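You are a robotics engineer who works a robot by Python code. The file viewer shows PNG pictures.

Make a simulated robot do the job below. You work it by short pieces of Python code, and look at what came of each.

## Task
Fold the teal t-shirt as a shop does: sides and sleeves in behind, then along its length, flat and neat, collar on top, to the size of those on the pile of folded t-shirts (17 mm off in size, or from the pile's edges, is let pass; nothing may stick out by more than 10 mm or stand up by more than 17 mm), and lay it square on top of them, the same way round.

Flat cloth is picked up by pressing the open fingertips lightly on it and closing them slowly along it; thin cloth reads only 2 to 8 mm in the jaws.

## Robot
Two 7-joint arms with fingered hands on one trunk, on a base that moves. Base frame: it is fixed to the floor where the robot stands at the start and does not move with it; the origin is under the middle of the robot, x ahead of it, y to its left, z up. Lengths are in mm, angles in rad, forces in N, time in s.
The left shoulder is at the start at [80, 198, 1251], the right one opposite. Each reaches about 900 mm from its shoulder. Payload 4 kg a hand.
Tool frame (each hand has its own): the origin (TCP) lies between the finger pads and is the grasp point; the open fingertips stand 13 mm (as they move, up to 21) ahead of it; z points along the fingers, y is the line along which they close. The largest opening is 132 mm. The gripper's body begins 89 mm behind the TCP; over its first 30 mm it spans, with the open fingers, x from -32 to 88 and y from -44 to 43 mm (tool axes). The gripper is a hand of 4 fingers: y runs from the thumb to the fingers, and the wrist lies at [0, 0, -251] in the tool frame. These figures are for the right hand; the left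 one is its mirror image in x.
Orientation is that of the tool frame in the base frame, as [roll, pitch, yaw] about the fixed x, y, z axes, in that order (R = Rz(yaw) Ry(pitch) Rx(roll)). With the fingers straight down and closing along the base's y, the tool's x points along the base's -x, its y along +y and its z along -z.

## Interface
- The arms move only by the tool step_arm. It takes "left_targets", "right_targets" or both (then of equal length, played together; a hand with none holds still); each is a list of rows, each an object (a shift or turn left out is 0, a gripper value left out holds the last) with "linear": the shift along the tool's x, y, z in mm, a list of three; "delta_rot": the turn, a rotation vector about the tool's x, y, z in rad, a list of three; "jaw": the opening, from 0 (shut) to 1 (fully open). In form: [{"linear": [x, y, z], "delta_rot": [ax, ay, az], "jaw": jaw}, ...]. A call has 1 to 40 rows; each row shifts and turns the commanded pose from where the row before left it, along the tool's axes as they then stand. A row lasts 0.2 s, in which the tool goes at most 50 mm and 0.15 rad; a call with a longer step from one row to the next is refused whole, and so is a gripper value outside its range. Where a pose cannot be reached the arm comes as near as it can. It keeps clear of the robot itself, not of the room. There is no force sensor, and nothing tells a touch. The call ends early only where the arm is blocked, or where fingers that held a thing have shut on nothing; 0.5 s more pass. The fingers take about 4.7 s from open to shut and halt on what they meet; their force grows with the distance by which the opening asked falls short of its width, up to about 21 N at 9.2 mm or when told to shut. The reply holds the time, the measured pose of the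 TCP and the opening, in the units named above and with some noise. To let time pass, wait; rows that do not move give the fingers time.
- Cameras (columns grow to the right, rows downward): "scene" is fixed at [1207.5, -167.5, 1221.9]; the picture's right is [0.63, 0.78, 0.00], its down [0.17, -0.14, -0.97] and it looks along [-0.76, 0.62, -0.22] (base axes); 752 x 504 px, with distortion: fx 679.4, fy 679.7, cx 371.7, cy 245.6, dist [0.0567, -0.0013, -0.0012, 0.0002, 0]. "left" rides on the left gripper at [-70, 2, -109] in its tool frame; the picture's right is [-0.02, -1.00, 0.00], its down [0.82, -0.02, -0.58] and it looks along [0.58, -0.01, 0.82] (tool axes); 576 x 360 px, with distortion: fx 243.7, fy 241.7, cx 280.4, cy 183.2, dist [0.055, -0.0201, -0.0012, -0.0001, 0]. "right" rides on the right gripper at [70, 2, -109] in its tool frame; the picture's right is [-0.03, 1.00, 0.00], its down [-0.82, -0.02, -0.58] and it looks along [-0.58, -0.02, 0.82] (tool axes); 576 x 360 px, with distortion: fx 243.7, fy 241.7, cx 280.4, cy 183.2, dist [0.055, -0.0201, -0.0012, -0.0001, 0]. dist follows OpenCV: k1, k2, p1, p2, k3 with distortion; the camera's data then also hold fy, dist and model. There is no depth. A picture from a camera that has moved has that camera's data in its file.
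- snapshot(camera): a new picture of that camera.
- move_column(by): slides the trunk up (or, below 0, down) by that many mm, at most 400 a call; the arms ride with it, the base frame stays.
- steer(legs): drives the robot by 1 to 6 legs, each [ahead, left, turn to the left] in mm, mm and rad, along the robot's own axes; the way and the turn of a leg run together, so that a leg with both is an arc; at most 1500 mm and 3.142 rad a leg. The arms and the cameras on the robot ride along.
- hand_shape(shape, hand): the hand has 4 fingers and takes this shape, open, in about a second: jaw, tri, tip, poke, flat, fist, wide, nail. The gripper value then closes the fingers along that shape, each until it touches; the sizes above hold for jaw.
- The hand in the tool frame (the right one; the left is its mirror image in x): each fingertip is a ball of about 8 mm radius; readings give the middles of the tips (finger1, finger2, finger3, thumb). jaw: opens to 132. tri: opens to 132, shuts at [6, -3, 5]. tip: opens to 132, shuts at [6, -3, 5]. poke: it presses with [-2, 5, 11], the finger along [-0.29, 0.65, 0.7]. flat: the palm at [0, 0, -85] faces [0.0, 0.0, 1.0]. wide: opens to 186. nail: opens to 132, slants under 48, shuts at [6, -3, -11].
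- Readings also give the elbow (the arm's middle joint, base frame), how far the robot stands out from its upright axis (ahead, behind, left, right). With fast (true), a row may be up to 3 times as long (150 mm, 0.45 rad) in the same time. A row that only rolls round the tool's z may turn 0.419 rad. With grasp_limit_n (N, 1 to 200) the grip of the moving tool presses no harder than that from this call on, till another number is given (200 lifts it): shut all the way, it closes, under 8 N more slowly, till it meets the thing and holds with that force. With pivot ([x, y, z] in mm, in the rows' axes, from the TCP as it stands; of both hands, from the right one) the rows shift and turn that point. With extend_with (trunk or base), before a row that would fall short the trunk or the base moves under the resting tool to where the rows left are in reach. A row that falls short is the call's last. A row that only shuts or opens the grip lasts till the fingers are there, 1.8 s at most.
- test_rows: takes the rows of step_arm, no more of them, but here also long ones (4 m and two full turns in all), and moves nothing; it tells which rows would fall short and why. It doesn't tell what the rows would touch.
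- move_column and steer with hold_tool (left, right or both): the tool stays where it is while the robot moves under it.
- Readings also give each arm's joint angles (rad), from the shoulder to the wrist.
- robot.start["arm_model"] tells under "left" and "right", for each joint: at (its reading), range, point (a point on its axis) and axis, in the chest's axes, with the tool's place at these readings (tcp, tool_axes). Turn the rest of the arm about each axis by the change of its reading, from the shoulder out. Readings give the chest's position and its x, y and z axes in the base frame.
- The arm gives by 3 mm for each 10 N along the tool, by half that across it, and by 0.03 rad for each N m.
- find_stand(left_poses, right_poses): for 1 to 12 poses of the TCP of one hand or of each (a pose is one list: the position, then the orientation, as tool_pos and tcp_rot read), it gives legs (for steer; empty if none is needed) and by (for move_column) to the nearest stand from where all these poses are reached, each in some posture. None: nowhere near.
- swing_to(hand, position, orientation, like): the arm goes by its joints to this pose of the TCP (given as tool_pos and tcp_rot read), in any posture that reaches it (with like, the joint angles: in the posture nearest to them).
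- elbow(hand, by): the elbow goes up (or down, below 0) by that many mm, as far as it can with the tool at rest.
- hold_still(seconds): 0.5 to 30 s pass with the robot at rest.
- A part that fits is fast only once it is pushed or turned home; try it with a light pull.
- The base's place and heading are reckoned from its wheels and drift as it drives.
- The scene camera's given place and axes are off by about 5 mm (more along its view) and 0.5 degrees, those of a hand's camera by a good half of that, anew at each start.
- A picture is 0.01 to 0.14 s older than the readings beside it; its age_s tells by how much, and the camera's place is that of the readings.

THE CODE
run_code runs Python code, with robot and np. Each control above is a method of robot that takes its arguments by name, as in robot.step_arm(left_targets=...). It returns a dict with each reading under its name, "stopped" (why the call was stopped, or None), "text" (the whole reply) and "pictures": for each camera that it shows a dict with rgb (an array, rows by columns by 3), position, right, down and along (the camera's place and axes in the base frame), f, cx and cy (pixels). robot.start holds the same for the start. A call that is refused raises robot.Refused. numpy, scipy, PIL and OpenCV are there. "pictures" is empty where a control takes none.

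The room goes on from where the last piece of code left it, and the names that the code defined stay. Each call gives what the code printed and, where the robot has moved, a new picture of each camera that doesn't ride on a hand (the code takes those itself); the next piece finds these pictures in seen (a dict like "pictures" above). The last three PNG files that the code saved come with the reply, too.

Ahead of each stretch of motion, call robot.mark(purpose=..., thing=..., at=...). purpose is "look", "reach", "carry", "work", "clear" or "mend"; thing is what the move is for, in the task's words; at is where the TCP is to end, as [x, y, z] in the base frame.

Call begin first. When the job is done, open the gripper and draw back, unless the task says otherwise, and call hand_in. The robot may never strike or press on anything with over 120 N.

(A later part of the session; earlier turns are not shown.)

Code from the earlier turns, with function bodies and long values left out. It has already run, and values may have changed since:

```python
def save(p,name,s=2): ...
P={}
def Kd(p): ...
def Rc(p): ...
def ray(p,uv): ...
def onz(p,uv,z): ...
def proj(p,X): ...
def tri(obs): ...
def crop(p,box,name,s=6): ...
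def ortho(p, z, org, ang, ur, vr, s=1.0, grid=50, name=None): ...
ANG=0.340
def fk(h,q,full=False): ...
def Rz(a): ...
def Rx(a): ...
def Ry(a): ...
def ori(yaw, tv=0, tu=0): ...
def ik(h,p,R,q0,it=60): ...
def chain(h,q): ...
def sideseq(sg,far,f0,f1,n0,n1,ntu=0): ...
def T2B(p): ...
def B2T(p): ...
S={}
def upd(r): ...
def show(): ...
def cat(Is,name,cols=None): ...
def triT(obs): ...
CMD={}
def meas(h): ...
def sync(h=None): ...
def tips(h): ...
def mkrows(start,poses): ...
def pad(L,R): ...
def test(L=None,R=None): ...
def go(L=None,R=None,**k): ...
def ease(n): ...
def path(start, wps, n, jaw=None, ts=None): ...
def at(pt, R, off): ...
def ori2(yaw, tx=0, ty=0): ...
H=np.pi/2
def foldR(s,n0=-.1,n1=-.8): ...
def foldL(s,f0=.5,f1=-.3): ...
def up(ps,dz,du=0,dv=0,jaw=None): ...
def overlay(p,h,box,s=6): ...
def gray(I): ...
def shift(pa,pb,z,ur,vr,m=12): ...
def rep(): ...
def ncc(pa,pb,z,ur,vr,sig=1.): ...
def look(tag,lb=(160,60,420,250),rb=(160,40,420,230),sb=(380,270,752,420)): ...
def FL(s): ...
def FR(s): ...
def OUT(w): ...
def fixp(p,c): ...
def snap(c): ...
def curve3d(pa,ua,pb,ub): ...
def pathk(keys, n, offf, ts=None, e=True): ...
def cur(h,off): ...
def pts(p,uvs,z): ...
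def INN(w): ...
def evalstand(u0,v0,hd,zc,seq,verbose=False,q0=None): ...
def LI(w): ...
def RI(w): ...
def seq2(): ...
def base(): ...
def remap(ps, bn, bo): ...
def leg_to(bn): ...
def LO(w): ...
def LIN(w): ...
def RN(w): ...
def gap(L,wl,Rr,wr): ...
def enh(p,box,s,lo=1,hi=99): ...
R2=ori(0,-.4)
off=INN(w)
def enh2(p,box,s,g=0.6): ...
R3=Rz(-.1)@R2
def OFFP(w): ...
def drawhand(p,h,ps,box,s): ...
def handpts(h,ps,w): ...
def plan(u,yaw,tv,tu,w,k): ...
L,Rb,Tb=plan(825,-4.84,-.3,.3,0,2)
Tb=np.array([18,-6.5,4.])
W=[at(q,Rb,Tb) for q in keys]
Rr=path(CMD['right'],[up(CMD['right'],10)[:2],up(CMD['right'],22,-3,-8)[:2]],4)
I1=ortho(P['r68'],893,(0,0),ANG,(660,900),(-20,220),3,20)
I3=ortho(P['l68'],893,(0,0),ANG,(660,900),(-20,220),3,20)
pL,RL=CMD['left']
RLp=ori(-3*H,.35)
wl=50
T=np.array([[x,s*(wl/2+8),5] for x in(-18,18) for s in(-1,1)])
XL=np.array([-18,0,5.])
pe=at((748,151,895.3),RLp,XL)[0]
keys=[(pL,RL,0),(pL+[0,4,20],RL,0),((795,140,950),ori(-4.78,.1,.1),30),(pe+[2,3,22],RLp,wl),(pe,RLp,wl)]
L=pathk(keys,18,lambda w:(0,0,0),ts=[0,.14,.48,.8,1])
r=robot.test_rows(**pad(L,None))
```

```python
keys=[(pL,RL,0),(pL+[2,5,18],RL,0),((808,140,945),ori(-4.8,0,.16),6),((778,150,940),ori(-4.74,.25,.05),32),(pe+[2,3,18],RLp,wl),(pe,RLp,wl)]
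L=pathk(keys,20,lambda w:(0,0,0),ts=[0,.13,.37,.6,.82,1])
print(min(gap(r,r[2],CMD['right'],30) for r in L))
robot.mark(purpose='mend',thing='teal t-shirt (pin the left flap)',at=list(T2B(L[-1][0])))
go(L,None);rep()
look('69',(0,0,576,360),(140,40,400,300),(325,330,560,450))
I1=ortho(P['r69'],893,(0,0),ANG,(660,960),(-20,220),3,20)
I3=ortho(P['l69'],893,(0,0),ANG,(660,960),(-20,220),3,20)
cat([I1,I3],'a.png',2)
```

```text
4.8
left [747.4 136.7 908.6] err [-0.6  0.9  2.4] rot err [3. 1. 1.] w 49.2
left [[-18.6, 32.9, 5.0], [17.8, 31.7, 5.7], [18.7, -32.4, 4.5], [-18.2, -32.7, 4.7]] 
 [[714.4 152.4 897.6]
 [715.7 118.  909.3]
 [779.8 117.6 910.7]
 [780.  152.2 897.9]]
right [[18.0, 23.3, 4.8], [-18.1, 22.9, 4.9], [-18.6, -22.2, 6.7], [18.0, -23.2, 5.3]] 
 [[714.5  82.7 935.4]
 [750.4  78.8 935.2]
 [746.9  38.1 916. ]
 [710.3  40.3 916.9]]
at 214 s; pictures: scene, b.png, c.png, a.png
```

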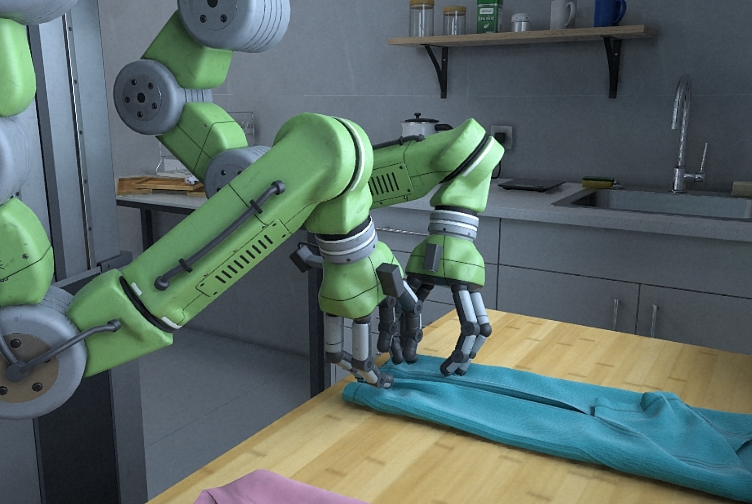

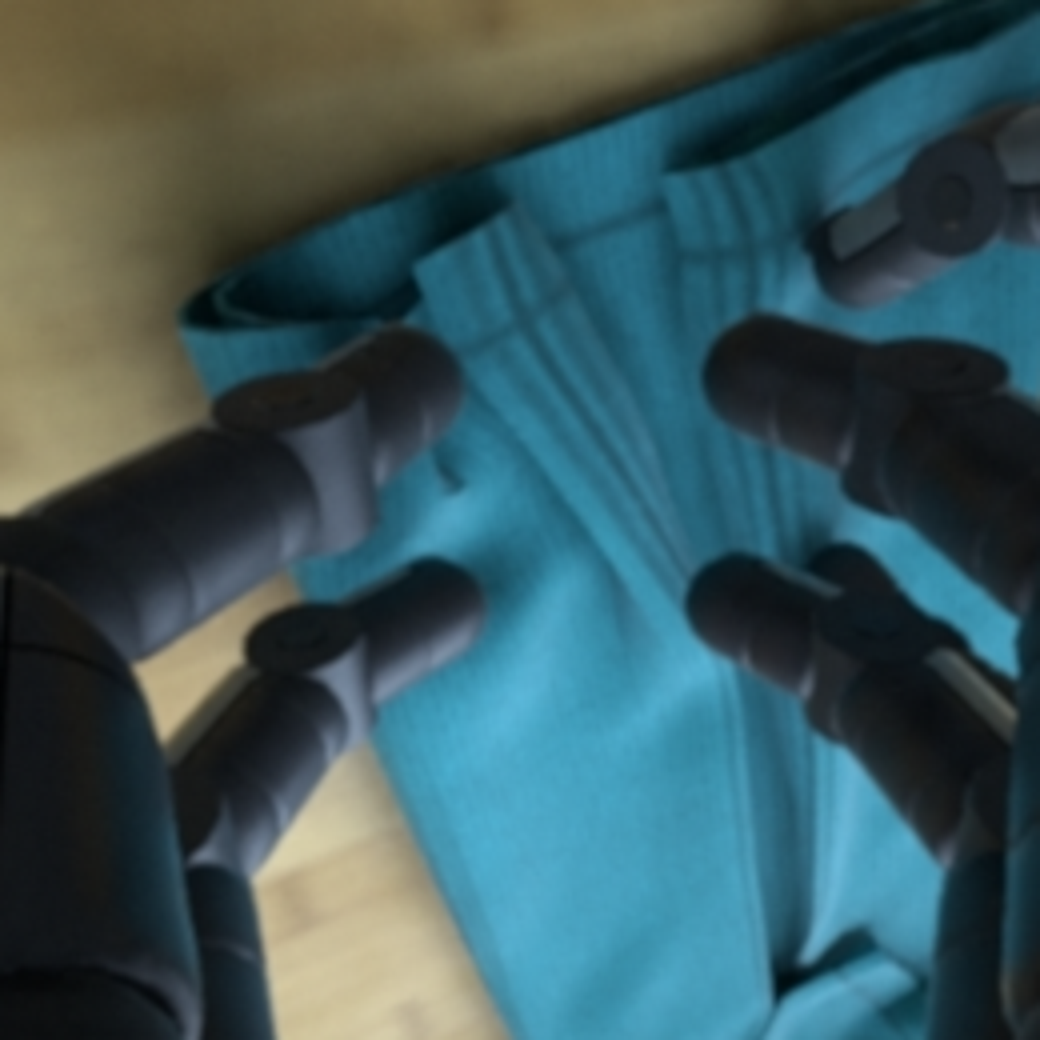

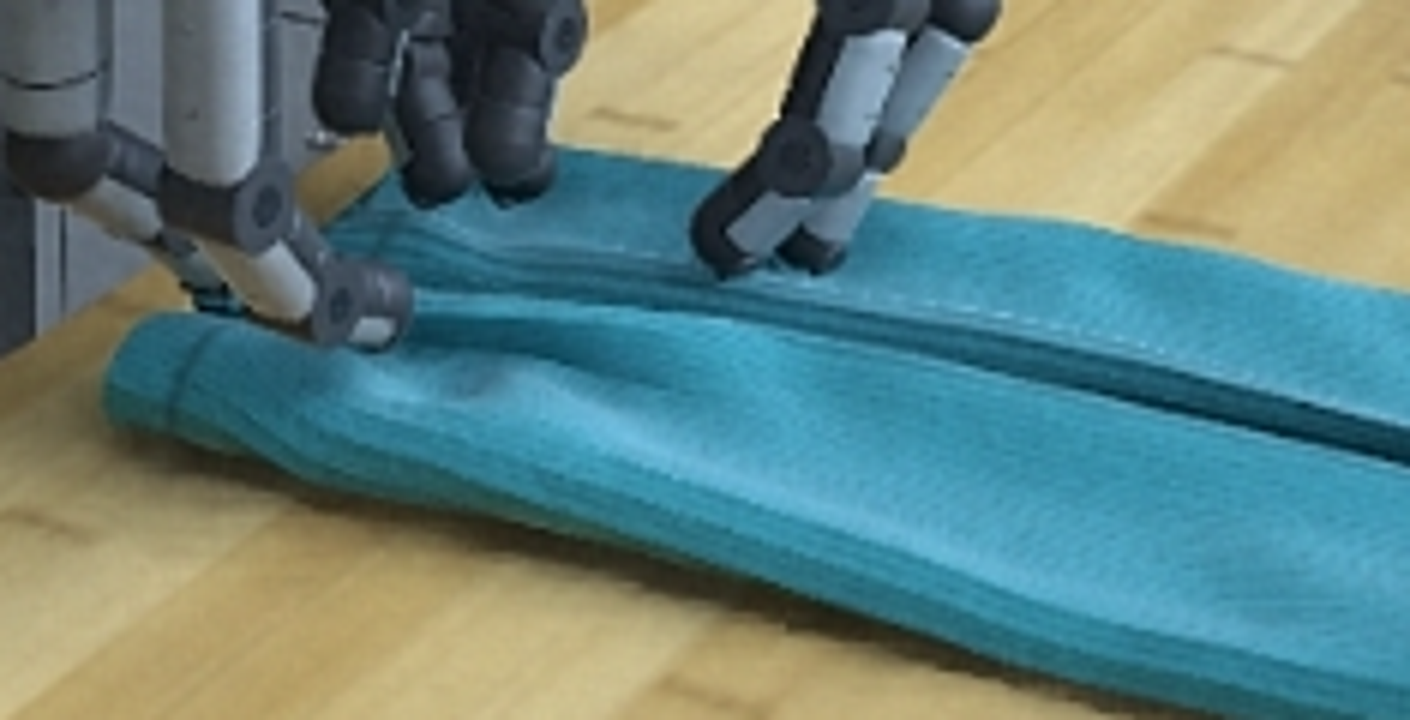

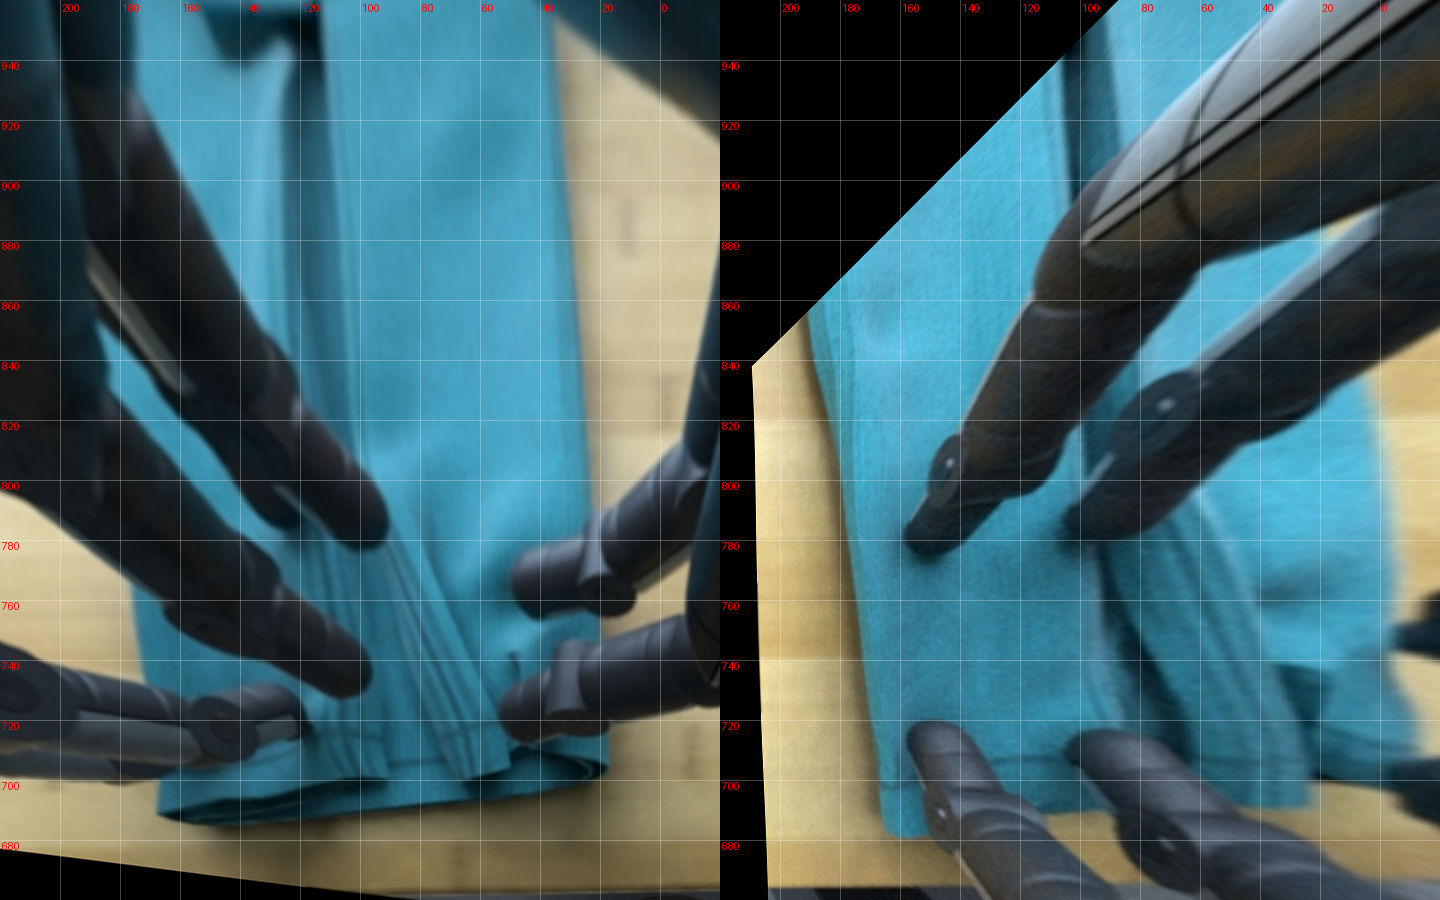

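```python
R4=Rz(.25)@R2;R5=Rz(.12)@R2
keys=[(cur('right',off),R3),((741,48,915),Rz(.2)@R2),((743,49,902),R4),((743,42,900),R4),((743,18,899.7),R5)]
W=[at(k[0],k[1],off) for k in keys]
Rr=path(W[0],W[1:],13,ts=[0,.25,.45,.6,1])
print(min(gap(CMD['left'],50,r,30) for r in Rr))
robot.mark(purpose='mend',thing='teal t-shirt (roll the right fold out at the hem)',at=list(T2B(Rr[-1][0])))
go(None,Rr);rep()
look('70',(0,0,576,360),(140,40,460,340),(325,330,752,504))
I1=ortho(P['r70'],893,(0,0),ANG,(660,960),(-20,220),3,20)
I3=ortho(P['l70'],893,(0,0),ANG,(660,960),(-20,220),3,20)
cat([I1,I3],'a.png',2)
```

```text
13.2
right [740.8  37.2 913. ] err [ 0.2 -0.3  0.7] rot err [3. 5. 5.] w 30.0
left [[-18.6, 32.9, 5.0], [17.8, 31.7, 5.7], [18.7, -32.4, 4.5], [-18.2, -32.7, 4.7]] 
 [[714.3 152.4 897.3]
 [715.6 117.9 909. ]
 [779.7 117.5 910.4]
 [779.9 152.2 897.7]]
right [[18.0, 23.3, 4.8], [-18.1, 22.9, 4.9], [-18.0, -23.0, 4.1], [18.0, -23.2, 5.3]] 
 [[720.1  58.1 917.8]
 [755.9  62.2 917.4]
 [761.   20.  900.1]
 [725.3  15.8 899.1]]
at 218 s; pictures: scene, b.png, c.png, a.png
```

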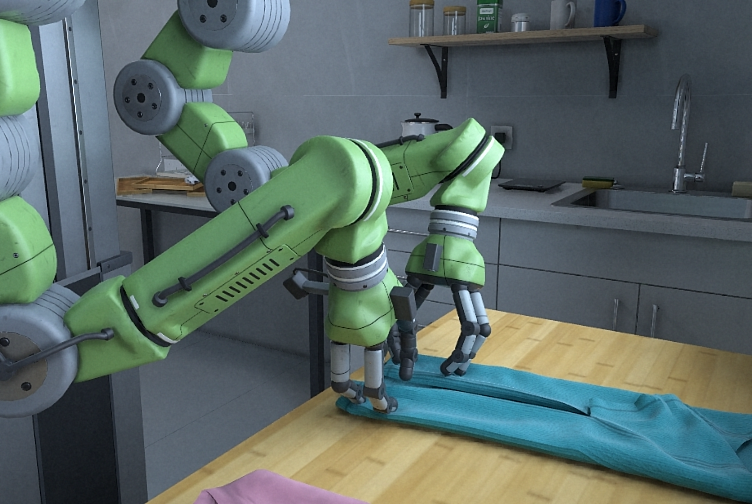

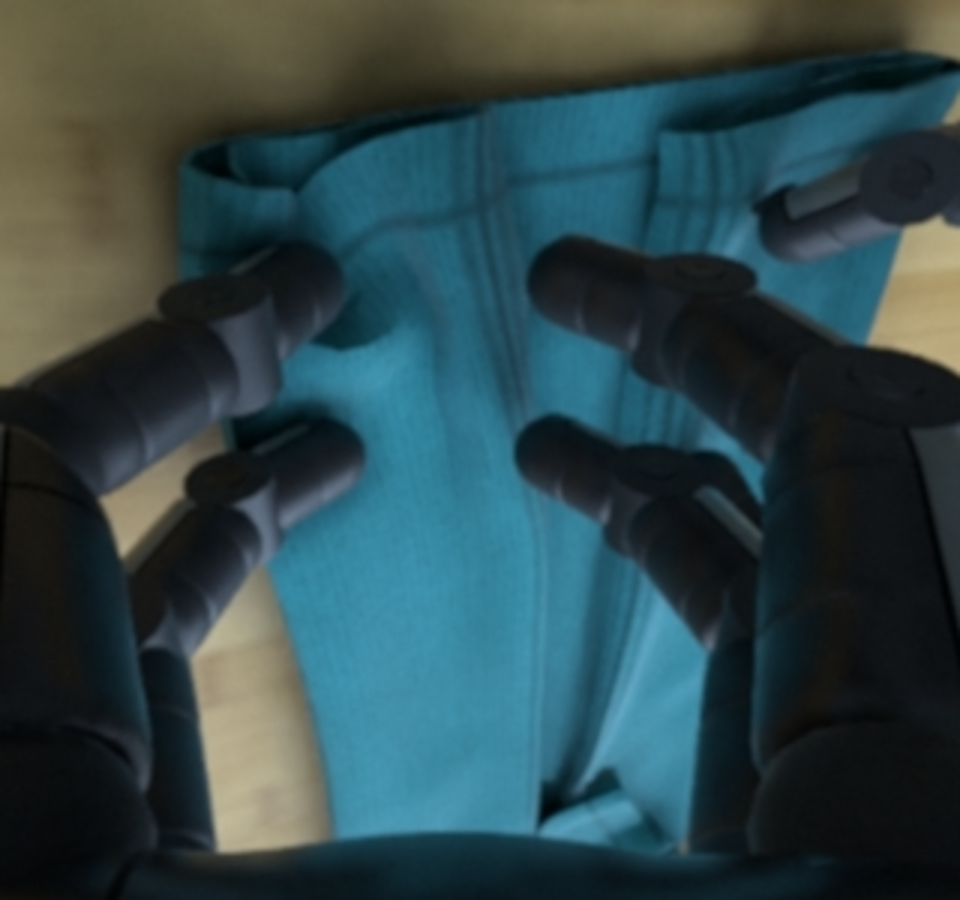

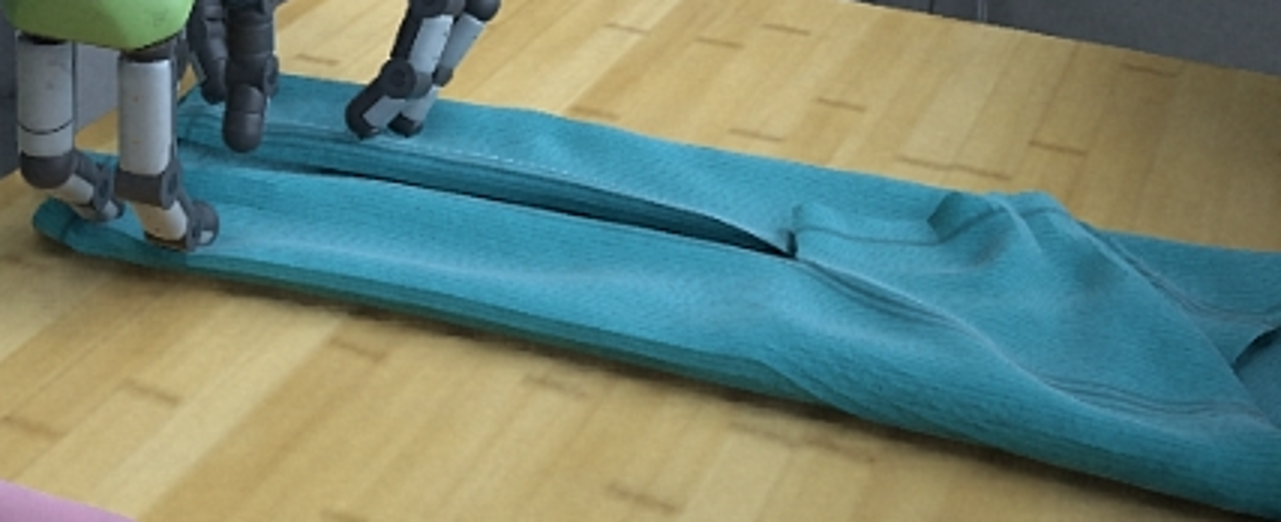

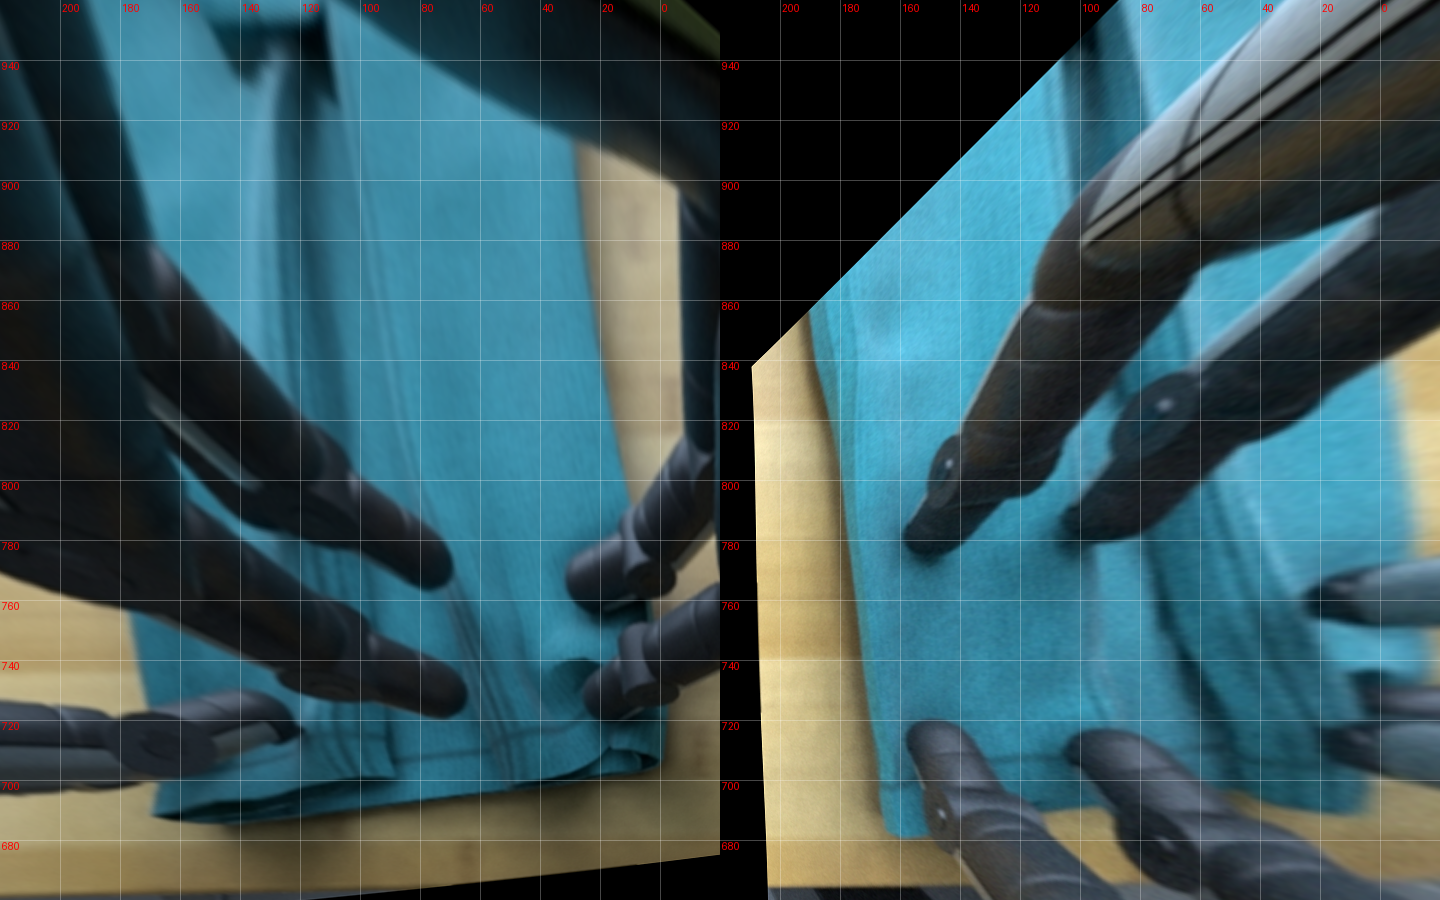

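```python
R6=Rz(.09)@R2
keys=[(cur('right',off),R5),((743,9,899.5),R6),((743,9,895.3),R6)]
W=[at(k[0],k[1],off) for k in keys]
R_a=path(W[0],W[1:],5,ts=[0,.6,1])
L_a=[CMD['left']+(None,)]*5
def rigid(ps,c,d,th):return(Rz(th)@(ps[0]-c)+c+d,Rz(th)@ps[1])
c=np.array([745,82,0.]);d=np.array([-72,20,0.]);th=-.09
L_b=[rigid(CMD['left'],c,d*s,th*s)+(None,) for s in ease(12)]
R_b=[rigid(W[-1],c,d*s,th*s)+(None,) for s in ease(12)]
r=robot.test_rows(**pad(L_a+L_b,R_a+R_b));print(r['text'])
if r['text'].startswith('every'):
    robot.mark(purpose='work',thing='teal t-shirt (draw the hem over the table edge)',at=list(T2B(R_b[-1][0])))
    go(L_a+L_b,R_a+R_b);rep()
    look('71',(0,0,576,360),(0,0,576,360),(280,320,752,504))
    I1=ortho(P['r71'],893,(0,0),ANG,(600,1080),(-20,240),2,20)
    I2=ortho(P['s71'],890,(0,0),ANG,(600,1080),(-20,240),2,20)
    I3=ortho(P['l71'],893,(0,0),ANG,(600,1080),(-20,240),2,20)
    cat([I1,I2,I3],'a.png',3)
```

```text
every row is in reach
left fingertips at the last pose, as now bent (base frame): [[554.0, 379.0, 895.0], [564.0, 346.0, 907.0], [626.0, 363.0, 908.0], [618.0, 395.0, 894.0]]
right fingertips at the last pose, as now bent (base frame): [[586.0, 284.0, 913.0], [620.0, 296.0, 913.0], [634.0, 256.0, 895.0], [600.0, 243.0, 895.0]]
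left [680.8 154.8 907.5] err [-0.  -0.5  1.3] rot err [ 0. -6.  5.] w 48.8
right [664.4  48.8 909. ] err [-0.  -0.3  1.1] rot err [-3. -2.  2.] w 30.3
left [[-17.8, 34.1, 5.6], [18.4, 33.1, 6.0], [18.7, -32.4, 4.5], [-18.2, -32.7, 4.7]] 
 [[648.2 172.5 895.9]
 [646.2 138.4 907.9]
 [711.5 133.  909.9]
 [714.8 167.5 897.1]]
right [[18.0, 23.3, 4.8], [-18.1, 22.9, 4.9], [-17.8, -21.7, 4.9], [19.5, -24.5, 6.3]] 
 [[646.4  72.1 913.5]
 [682.5  71.9 913.4]
 [682.3  30.7 896.1]
 [645.   28.6 893.7]]
at 223 s; pictures: scene, b.png, c.png, a.png
```

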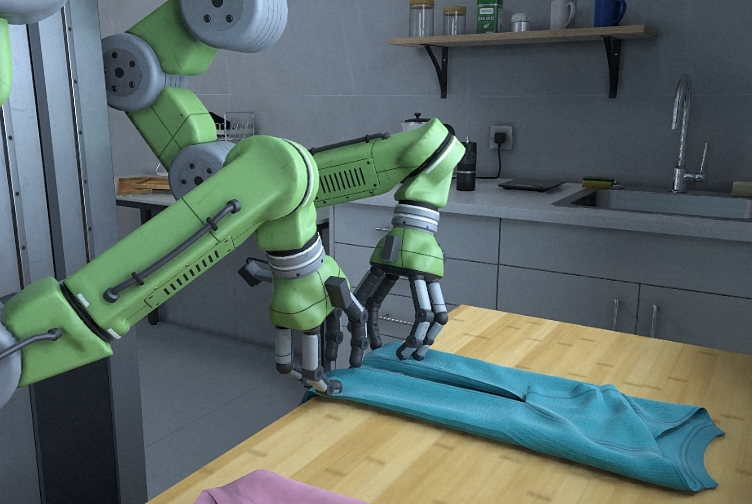

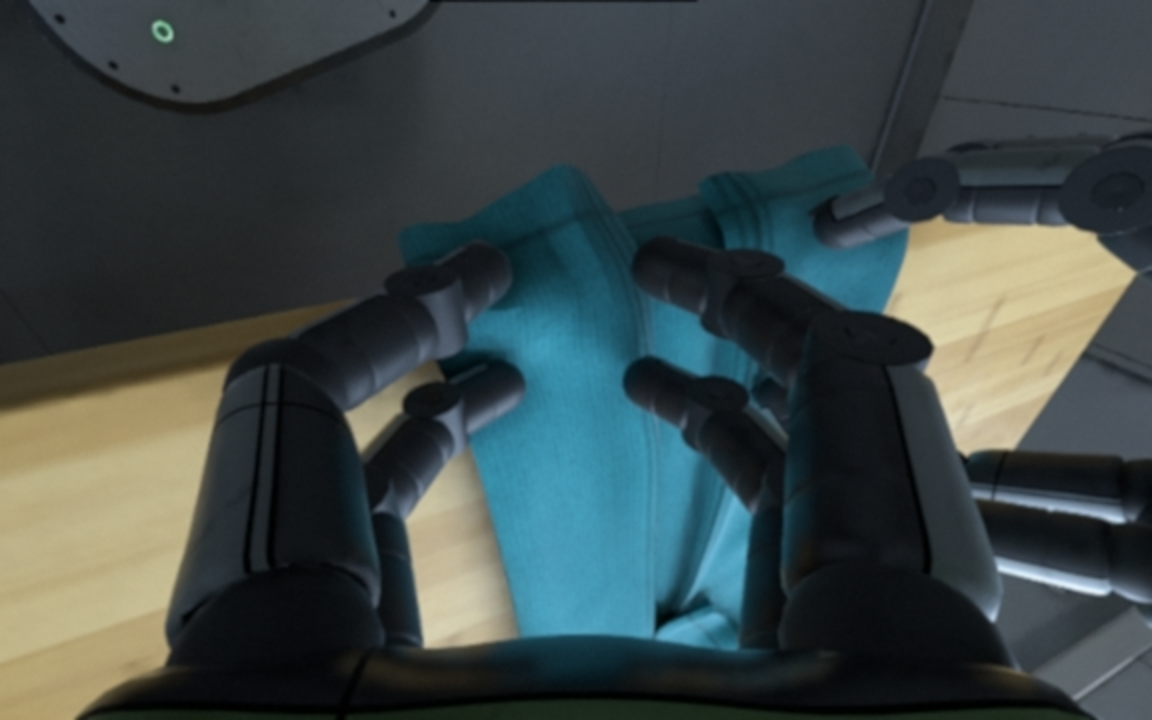

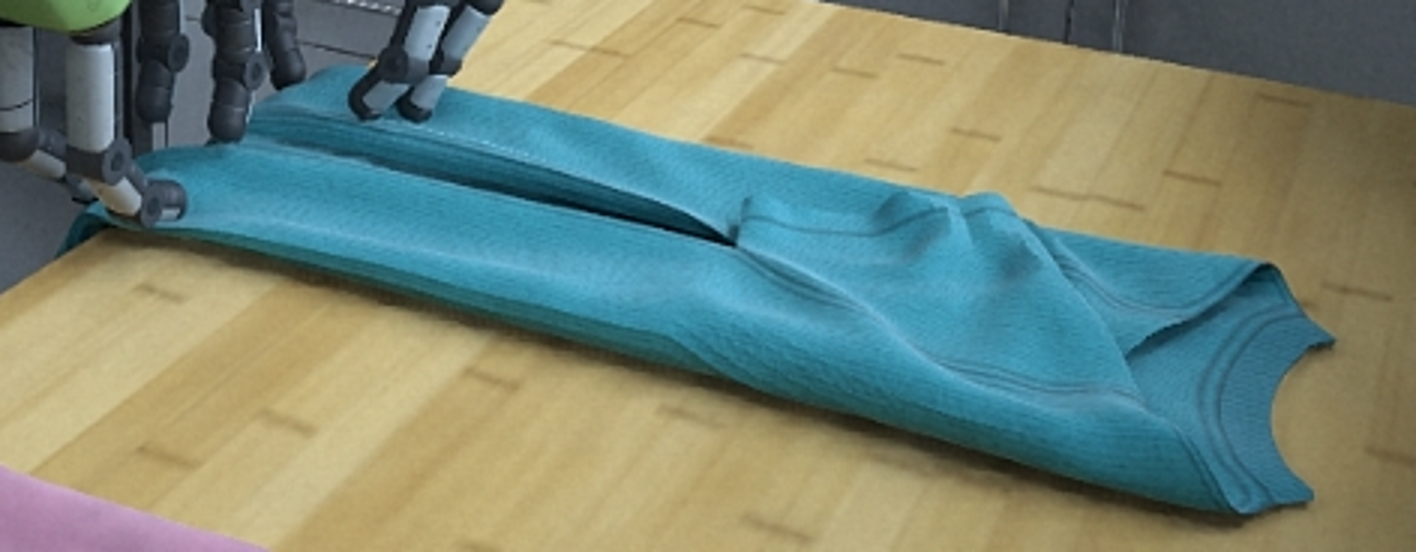

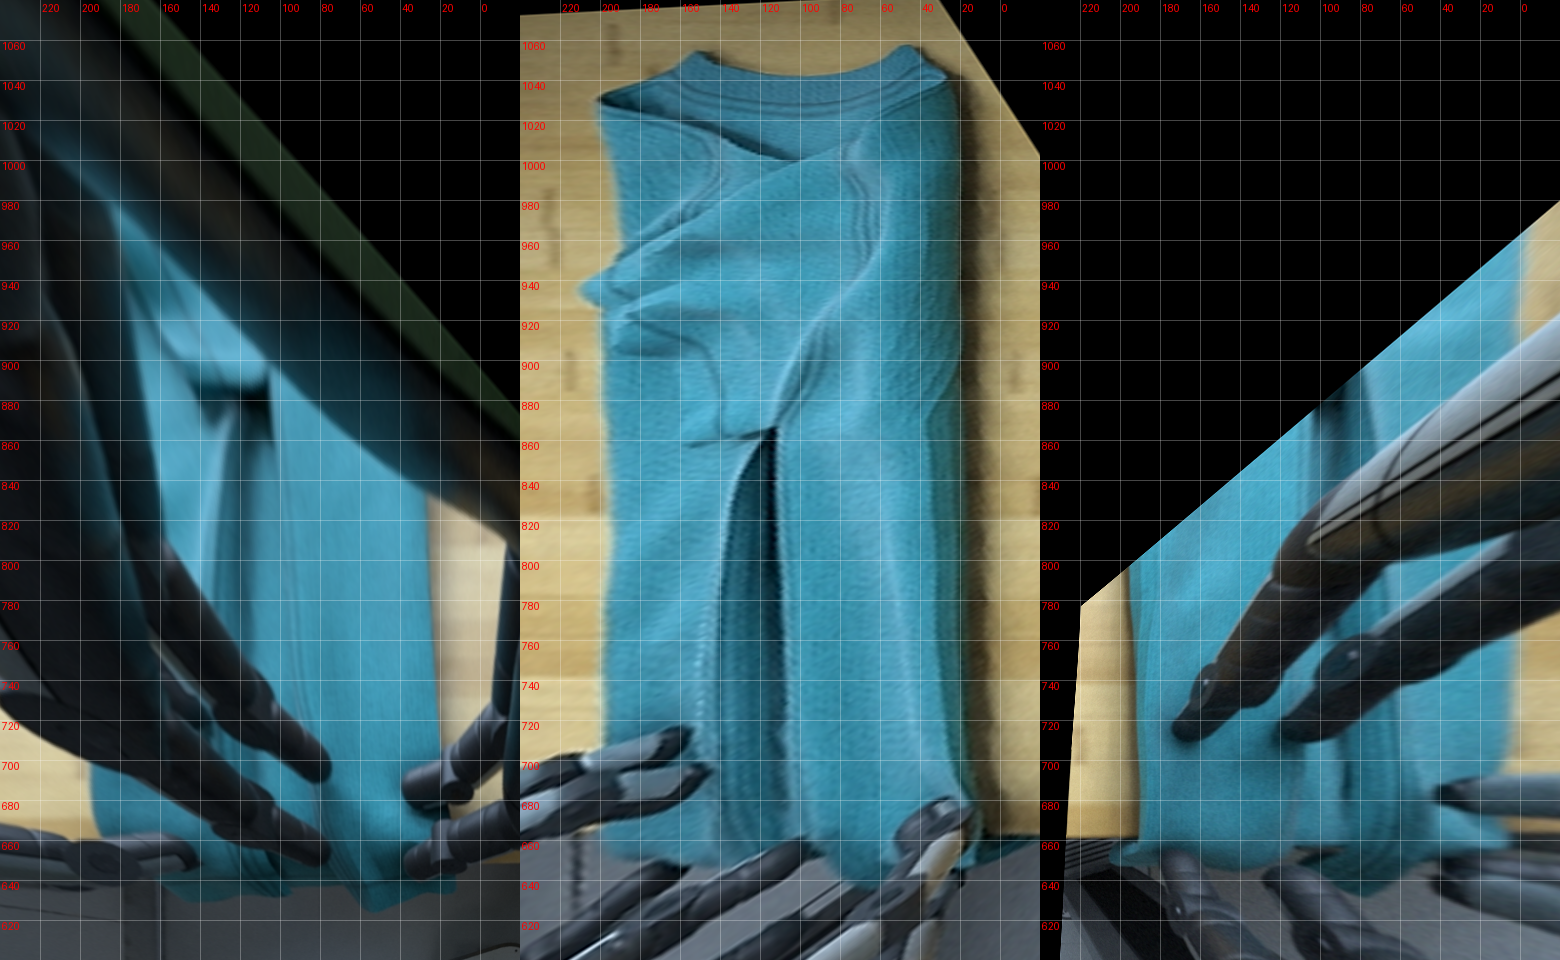

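```python
print(S['chest position'],S['trunk travel left (down, up)'],S['stands out'],np.round(base(),3).tolist())
VC=105;DV=58
def RH(h,a,out=.04):
    # closing along u, camera outward; a>0: wrist leans away from the robot
    return ori(-3*H,out,a) if h=='left' else ori(H,-out,a)
for h in('left','right'):print(h,np.round(RH(h,0)@np.array([0,1,0]),2),np.round(RH(h,0)@np.array([70 if h=='right' else -70,0,0])))
def NEAR(w):return(0,w/2+8,5)
def FAR(w):return(0,-(w/2+8),5)
def both(u,z,a,off=(0,0,5),vc=None,dv=None,out=.04):
    vc=VC if vc is None else vc;dv=DV if dv is None else dv
    return{h:at((u,vc+s*dv,z),RH(h,a,out),off) for h,s in(('left',1),('right',-1))}
seq=[both(590,950,-.6,NEAR(70)),both(605,858,-.75,NEAR(70)),both(647,858,-.75,NEAR(70)),both(655,900,-.75),both(610,970,-.55),both(595,1025,-.4),both(650,1062,-.25),both(712,1072,-.1),both(790,1048,.15),both(850,995,.4),both(884,925,.6),both(925,925,.6),both(930,990,.3)]
def testat(bn,seq,dz=0):
    b=base();L=[];Rr=[]
    for st in seq:
        for h,X in(('left',L),('right',Rr)):
            p,R=remap(st[h],bn,b);X.append((p-[0,0,dz],R,None))
    r=robot.test_rows(**pad(L,Rr));t=r['text'];print(bn,dz,t[:t.find('left fingertips')][:700]);return r
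for u0 in(300,340,380):
    for dz in(0,60):
        testat([u0,VC,0],seq,dz)
```

```text
[421.1, 83.6, 1331.5] [-743.0, 97.0] [400.0, 280.0, 280.0, 330.0] [421.473, -62.536, 0.305]
left [-1. -0.  0.] [-0. 70. -3.]
right [-1.  0.  0.] [ -0. -70.  -3.]
[300, 105, 0] 0 left hand would fall short: row 8, 9, 10, 11, 12, 13 (row 8: joint 3, 6 at its end (1 is at the shoulder); short by 64.0 mm and 0.157 rad; another posture of the arm reaches the last pose; with extend_with the robot looks for a place from which the rows are in reach)
right hand would fall short: row 8, 9, 10, 11, 12, 13 (row 8: joint 3, 6 at its end (1 is at the shoulder); short by 64.0 mm and 0.157 rad; another posture of the arm reaches the last pose; with extend_with the robot looks for a place from which the rows are in reach)

[300, 105, 0] 60 left hand would fall short: row 11, 12, 13 (row 11: the arm is stretched; short by 44.0 mm and 0.122 rad; the last pose is in reach with the trunk moved by -50.0 mm; with extend_with the robot looks for a place from which the rows are in reach)
right hand would fall short: row 11, 12, 13 (row 11: the arm is stretched; short by 46.0 mm and 0.122 rad; the last pose is in reach with the trunk moved by -50.0 mm; with extend_with the robot looks for a place from which the rows are in reach)

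[340, 105, 0] 0 left hand would fall short: row 7, 8, 9, 10, 11, 12, 13 (row 7: joint 2, 6 at its end (1 is at the shoulder); short by 10.0 mm and 0.017 rad; another posture of the arm reaches the last pose; with extend_with the robot looks for a place from which the rows are in reach)
right hand would fall short: row 7, 8, 9, 10, 11, 12, 13 (row 7: joint 2, 6 at its end (1 is at the shoulder); short by 6.0 mm and 0.017 rad; another posture of the arm reaches the last pose; with extend_with the robot looks for a place from which the rows are in reach)

[340, 105, 0] 60 left hand would fall short: row 11, 12, 13 (row 11: the arm is stretched; short by 16.0 mm and 0.035 rad; another posture of the arm reaches the last pose; with extend_with the robot looks for a place from which the rows are in reach)
right hand would fall short: row 11, 12, 13 (row 11: the arm is stretched; short by 18.0 mm and 0.052 rad; another posture of the arm reaches the last pose; with extend_with the robot looks for a place from which the rows are in reach)

[380, 105, 0] 0 left hand would fall short: row 6, 7, 8, 9, 10, 11, 12, 13 (row 6: joint 2, 6 at its end (1 is at the shoulder); short by 3.0 mm and 0.0 rad; another posture of the arm reaches the last pose; with extend_with the robot looks for a place from which the rows are in reach)
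right hand would fall short: row 7, 8, 9, 10, 11, 12, 13 (row 7: joint 2, 6 at its end (1 is at the shoulder); short by 56.0 mm and 0.122 rad; another posture of the arm reaches the last pose; with extend_with the robot looks for a place from which the rows are in reach)

[380, 105, 0] 60 left hand would fall short: row 9, 10, 12 (row 9: joint 3, 6 at its end (1 is at the shoulder); short by 61.0 mm and 0.192 rad; another posture of the arm reaches the last pose; with extend_with the robot looks for a place from which the rows are in reach)
right hand would fall short: row 9, 10, 12 (row 9: joint 3, 6 at its end (1 is at the shoulder); short by 61.0 mm and 0.192 rad; another posture of the arm reaches the last pose; with extend_with the robot looks for a place from which the rows are in reach)
at 223 s; pictures: scene
```

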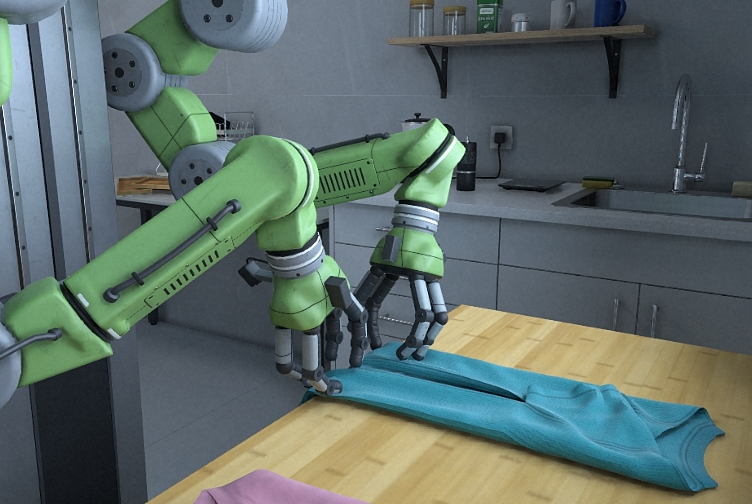

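```python
seq=[both(590,950,-.6,NEAR(70)),both(605,858,-.75,NEAR(70)),both(647,858,-.75,NEAR(70)),both(655,900,-.75),both(610,970,-.6),both(595,1025,-.5),both(650,1062,-.45),both(712,1072,-.35),both(790,1048,-.1),both(850,995,.22),both(884,925,.55),both(925,925,.55),both(930,990,.2)]
def testat(bn,seq,dz=0,n=170):
    b=base();L=[];Rr=[]
    for st in seq:
        for h,X in(('left',L),('right',Rr)):
            p,R=remap(st[h],bn,b);X.append((p-[0,0,dz],R,None))
    r=robot.test_rows(**pad(L,Rr));t=r['text'];print(bn,dz,' | '.join(l[:n] for l in t.split('\n') if 'fingertips' not in l));return r
for u0 in(360,380,400):
    for dz in(40,65,90):
        testat([u0,VC,0],seq,dz,110)
```

```text
[360, 105, 0] 40 left hand would fall short: row 12 (row 12: the arm is stretched; short by 22.0 mm and 0.0 rad; another postur | right hand would fall short: row 12 (row 12: the arm is stretched; short by 27.0 mm and 0.0 rad; another postu
[360, 105, 0] 65 left hand would fall short: row 12 (row 12: the arm is stretched; short by 32.0 mm and 0.0 rad; another postur | right hand would fall short: row 12 (row 12: the arm is stretched; short by 37.0 mm and 0.0 rad; another postu
[360, 105, 0] 90 left hand would fall short: row 11, 12, 13 (row 11: the arm is stretched; short by 4.0 mm and 0.017 rad; anoth | right hand would fall short: row 11, 12, 13 (row 11: the arm is stretched; short by 5.0 mm and 0.017 rad; anot
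[380, 105, 0] 40 right hand would fall short: row 12 (row 12: the arm is stretched; short by 7.0 mm and 0.0 rad; another postur
[380, 105, 0] 65 left hand would fall short: row 12 (row 12: the arm is stretched; short by 12.0 mm and 0.0 rad; another postur | right hand would fall short: row 12 (row 12: the arm is stretched; short by 17.0 mm and 0.0 rad; another postu
[380, 105, 0] 90 left hand would fall short: row 12 (row 12: the arm is stretched; short by 25.0 mm and 0.0 rad; another postur | right hand would fall short: row 12 (row 12: the arm is stretched; short by 28.0 mm and 0.0 rad; another postu
[400, 105, 0] 40 every row is in reach
[400, 105, 0] 65 every row is in reach
[400, 105, 0] 90 left hand would fall short: row 12 (row 12: the arm is stretched; short by 5.0 mm and 0.0 rad; another posture | right hand would fall short: row 12 (row 12: the arm is stretched; short by 8.0 mm and 0.0 rad; another postur
at 223 s; pictures: scene
```

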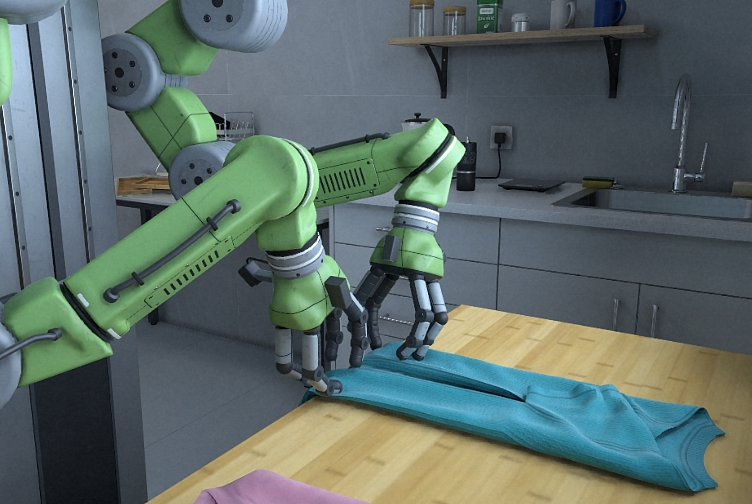

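```python
robot.mark(purpose='clear',thing='teal t-shirt',at=list(T2B(CMD['right'][0]+[0,0,50])))
r=upd(robot.move_column(by=50));print(r['stopped'],S['chest position'],S['trunk travel left (down, up)'])
for h in('left','right'):print(meas(h)[0]-CMD[h][0])
look('72',(0,0,576,360),(0,0,576,360),(270,320,520,450))
```

```text
None [421.0, 83.9, 1381.4] [-793.0, 47.0]
[-0.8 -0.  50.1]
[-0.5 -0.4 50.2]
at 225 s; pictures: scene, a.png, b.png, c.png
```

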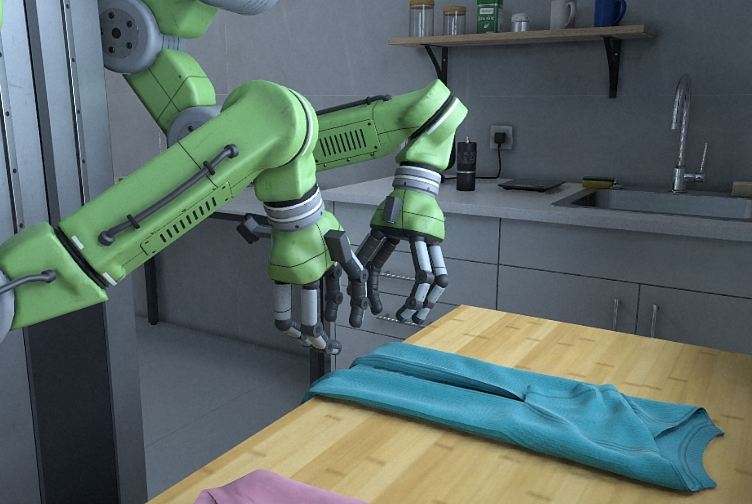

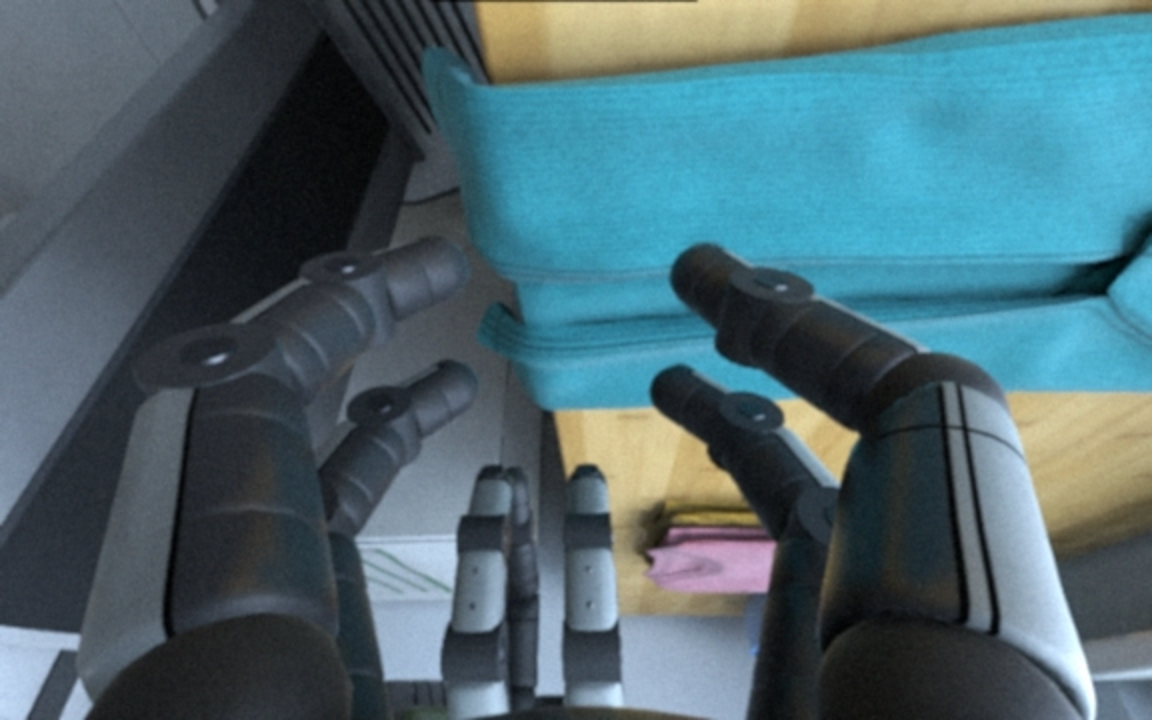

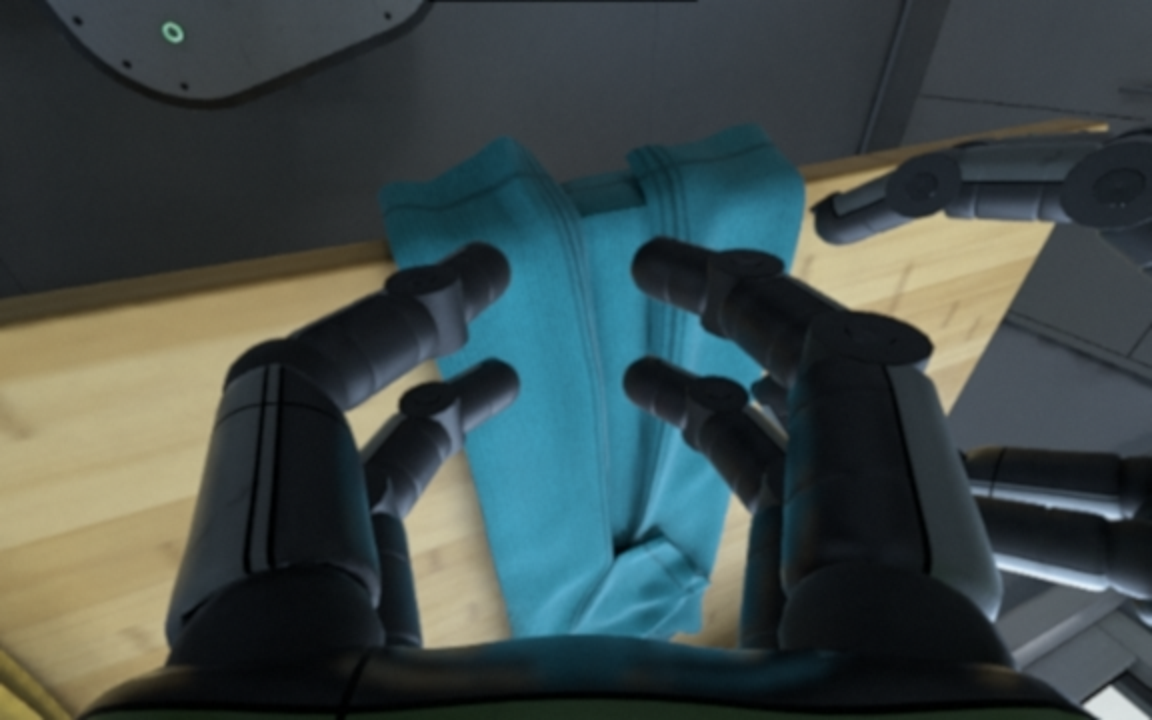

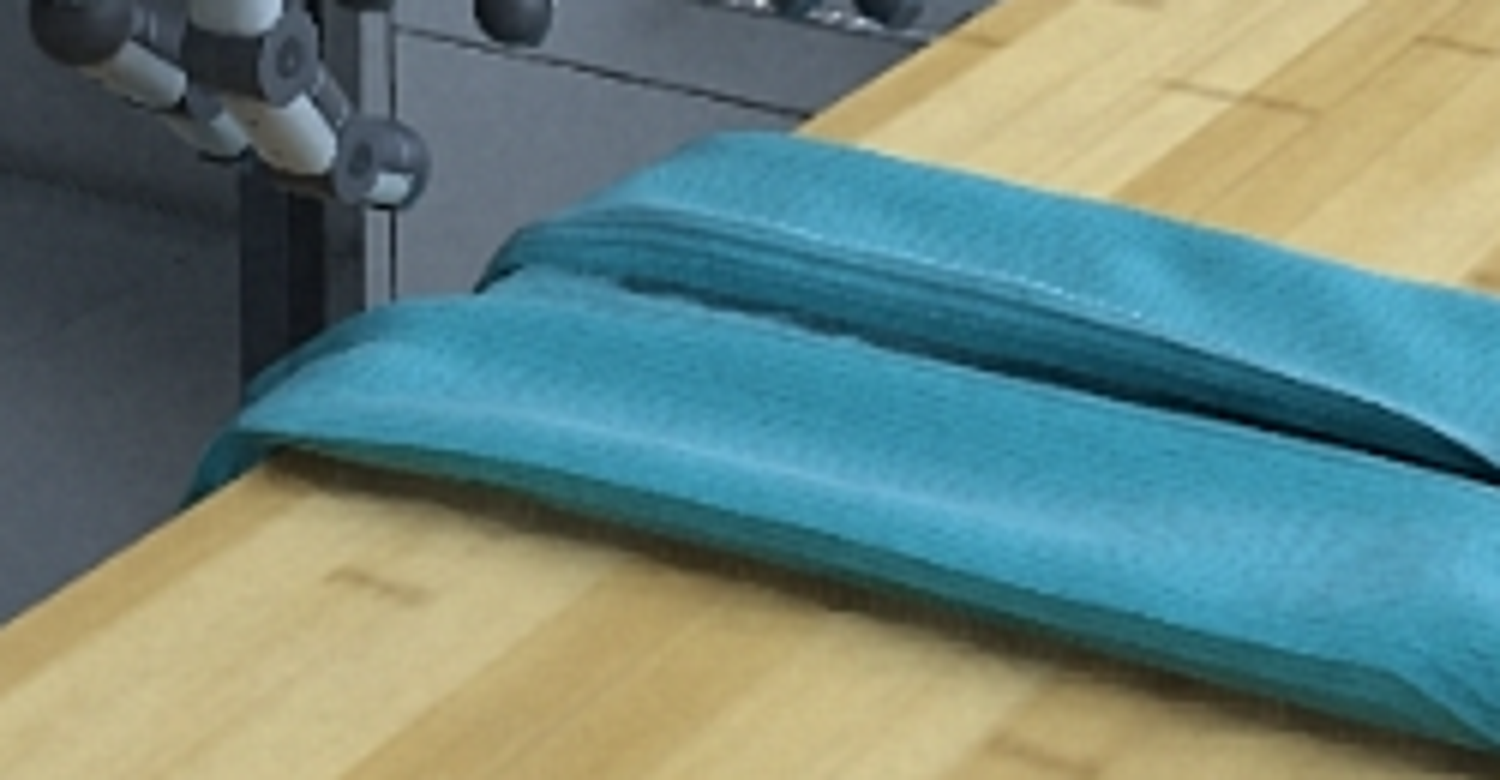

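```python
for h in('left','right'):CMD[h]=(CMD[h][0]+[0,0,50],CMD[h][1])
l,r_,s=P['l72'],P['r72'],P['s72']
crop(l,(190,0,310,220),'a.png',5);crop(r_,(170,45,420,150),'b.png',6)
print('left corner',triT([(l,(214,24)),(r_,(375,62.5))]))
print('right flap peak',triT([(l,(246,152)),(r_,(251,69))]))
print('right corner',triT([(s,(301,404)),(r_,(191,93.5))]))
print('edge L',pts(l,[(238,0),(246,41),(276,205),(282,240)],884))
print('edge R',pts(r_,[(0,149),(190,120),(403,83),(540,60)],884))
print('edge S',pts(s,[(270,424),(315,397),(403,341),(436,320)],884))
print(B2T(l['position']),B2T(r_['position']))
```

```text
left corner (array([637.7, 186.2, 856.1]), [1.2, 1.2])
right flap peak (array([633.5,  63.6, 857.6]), [1.0, 1.0])
right corner (array([640.1,  13.5, 871.4]), [2.4, 2.4])
edge L [[ 660.   207.8]
 [ 660.4  188. ]
 [ 661.3   -9. ]
 [ 661.3 -127.3]]
edge R [[656.9 -90.2]
 [655.8   9.9]
 [652.9 196.8]
 [652.1 391.2]]
edge S [[655.2 -62.6]
 [657.8  12.7]
 [658.1 217.8]
 [658.2 320.8]]
[ 686.7  258.3 1035.4] [ 595.7    5.3 1059. ]
at 225 s; pictures: a.png, b.png
```

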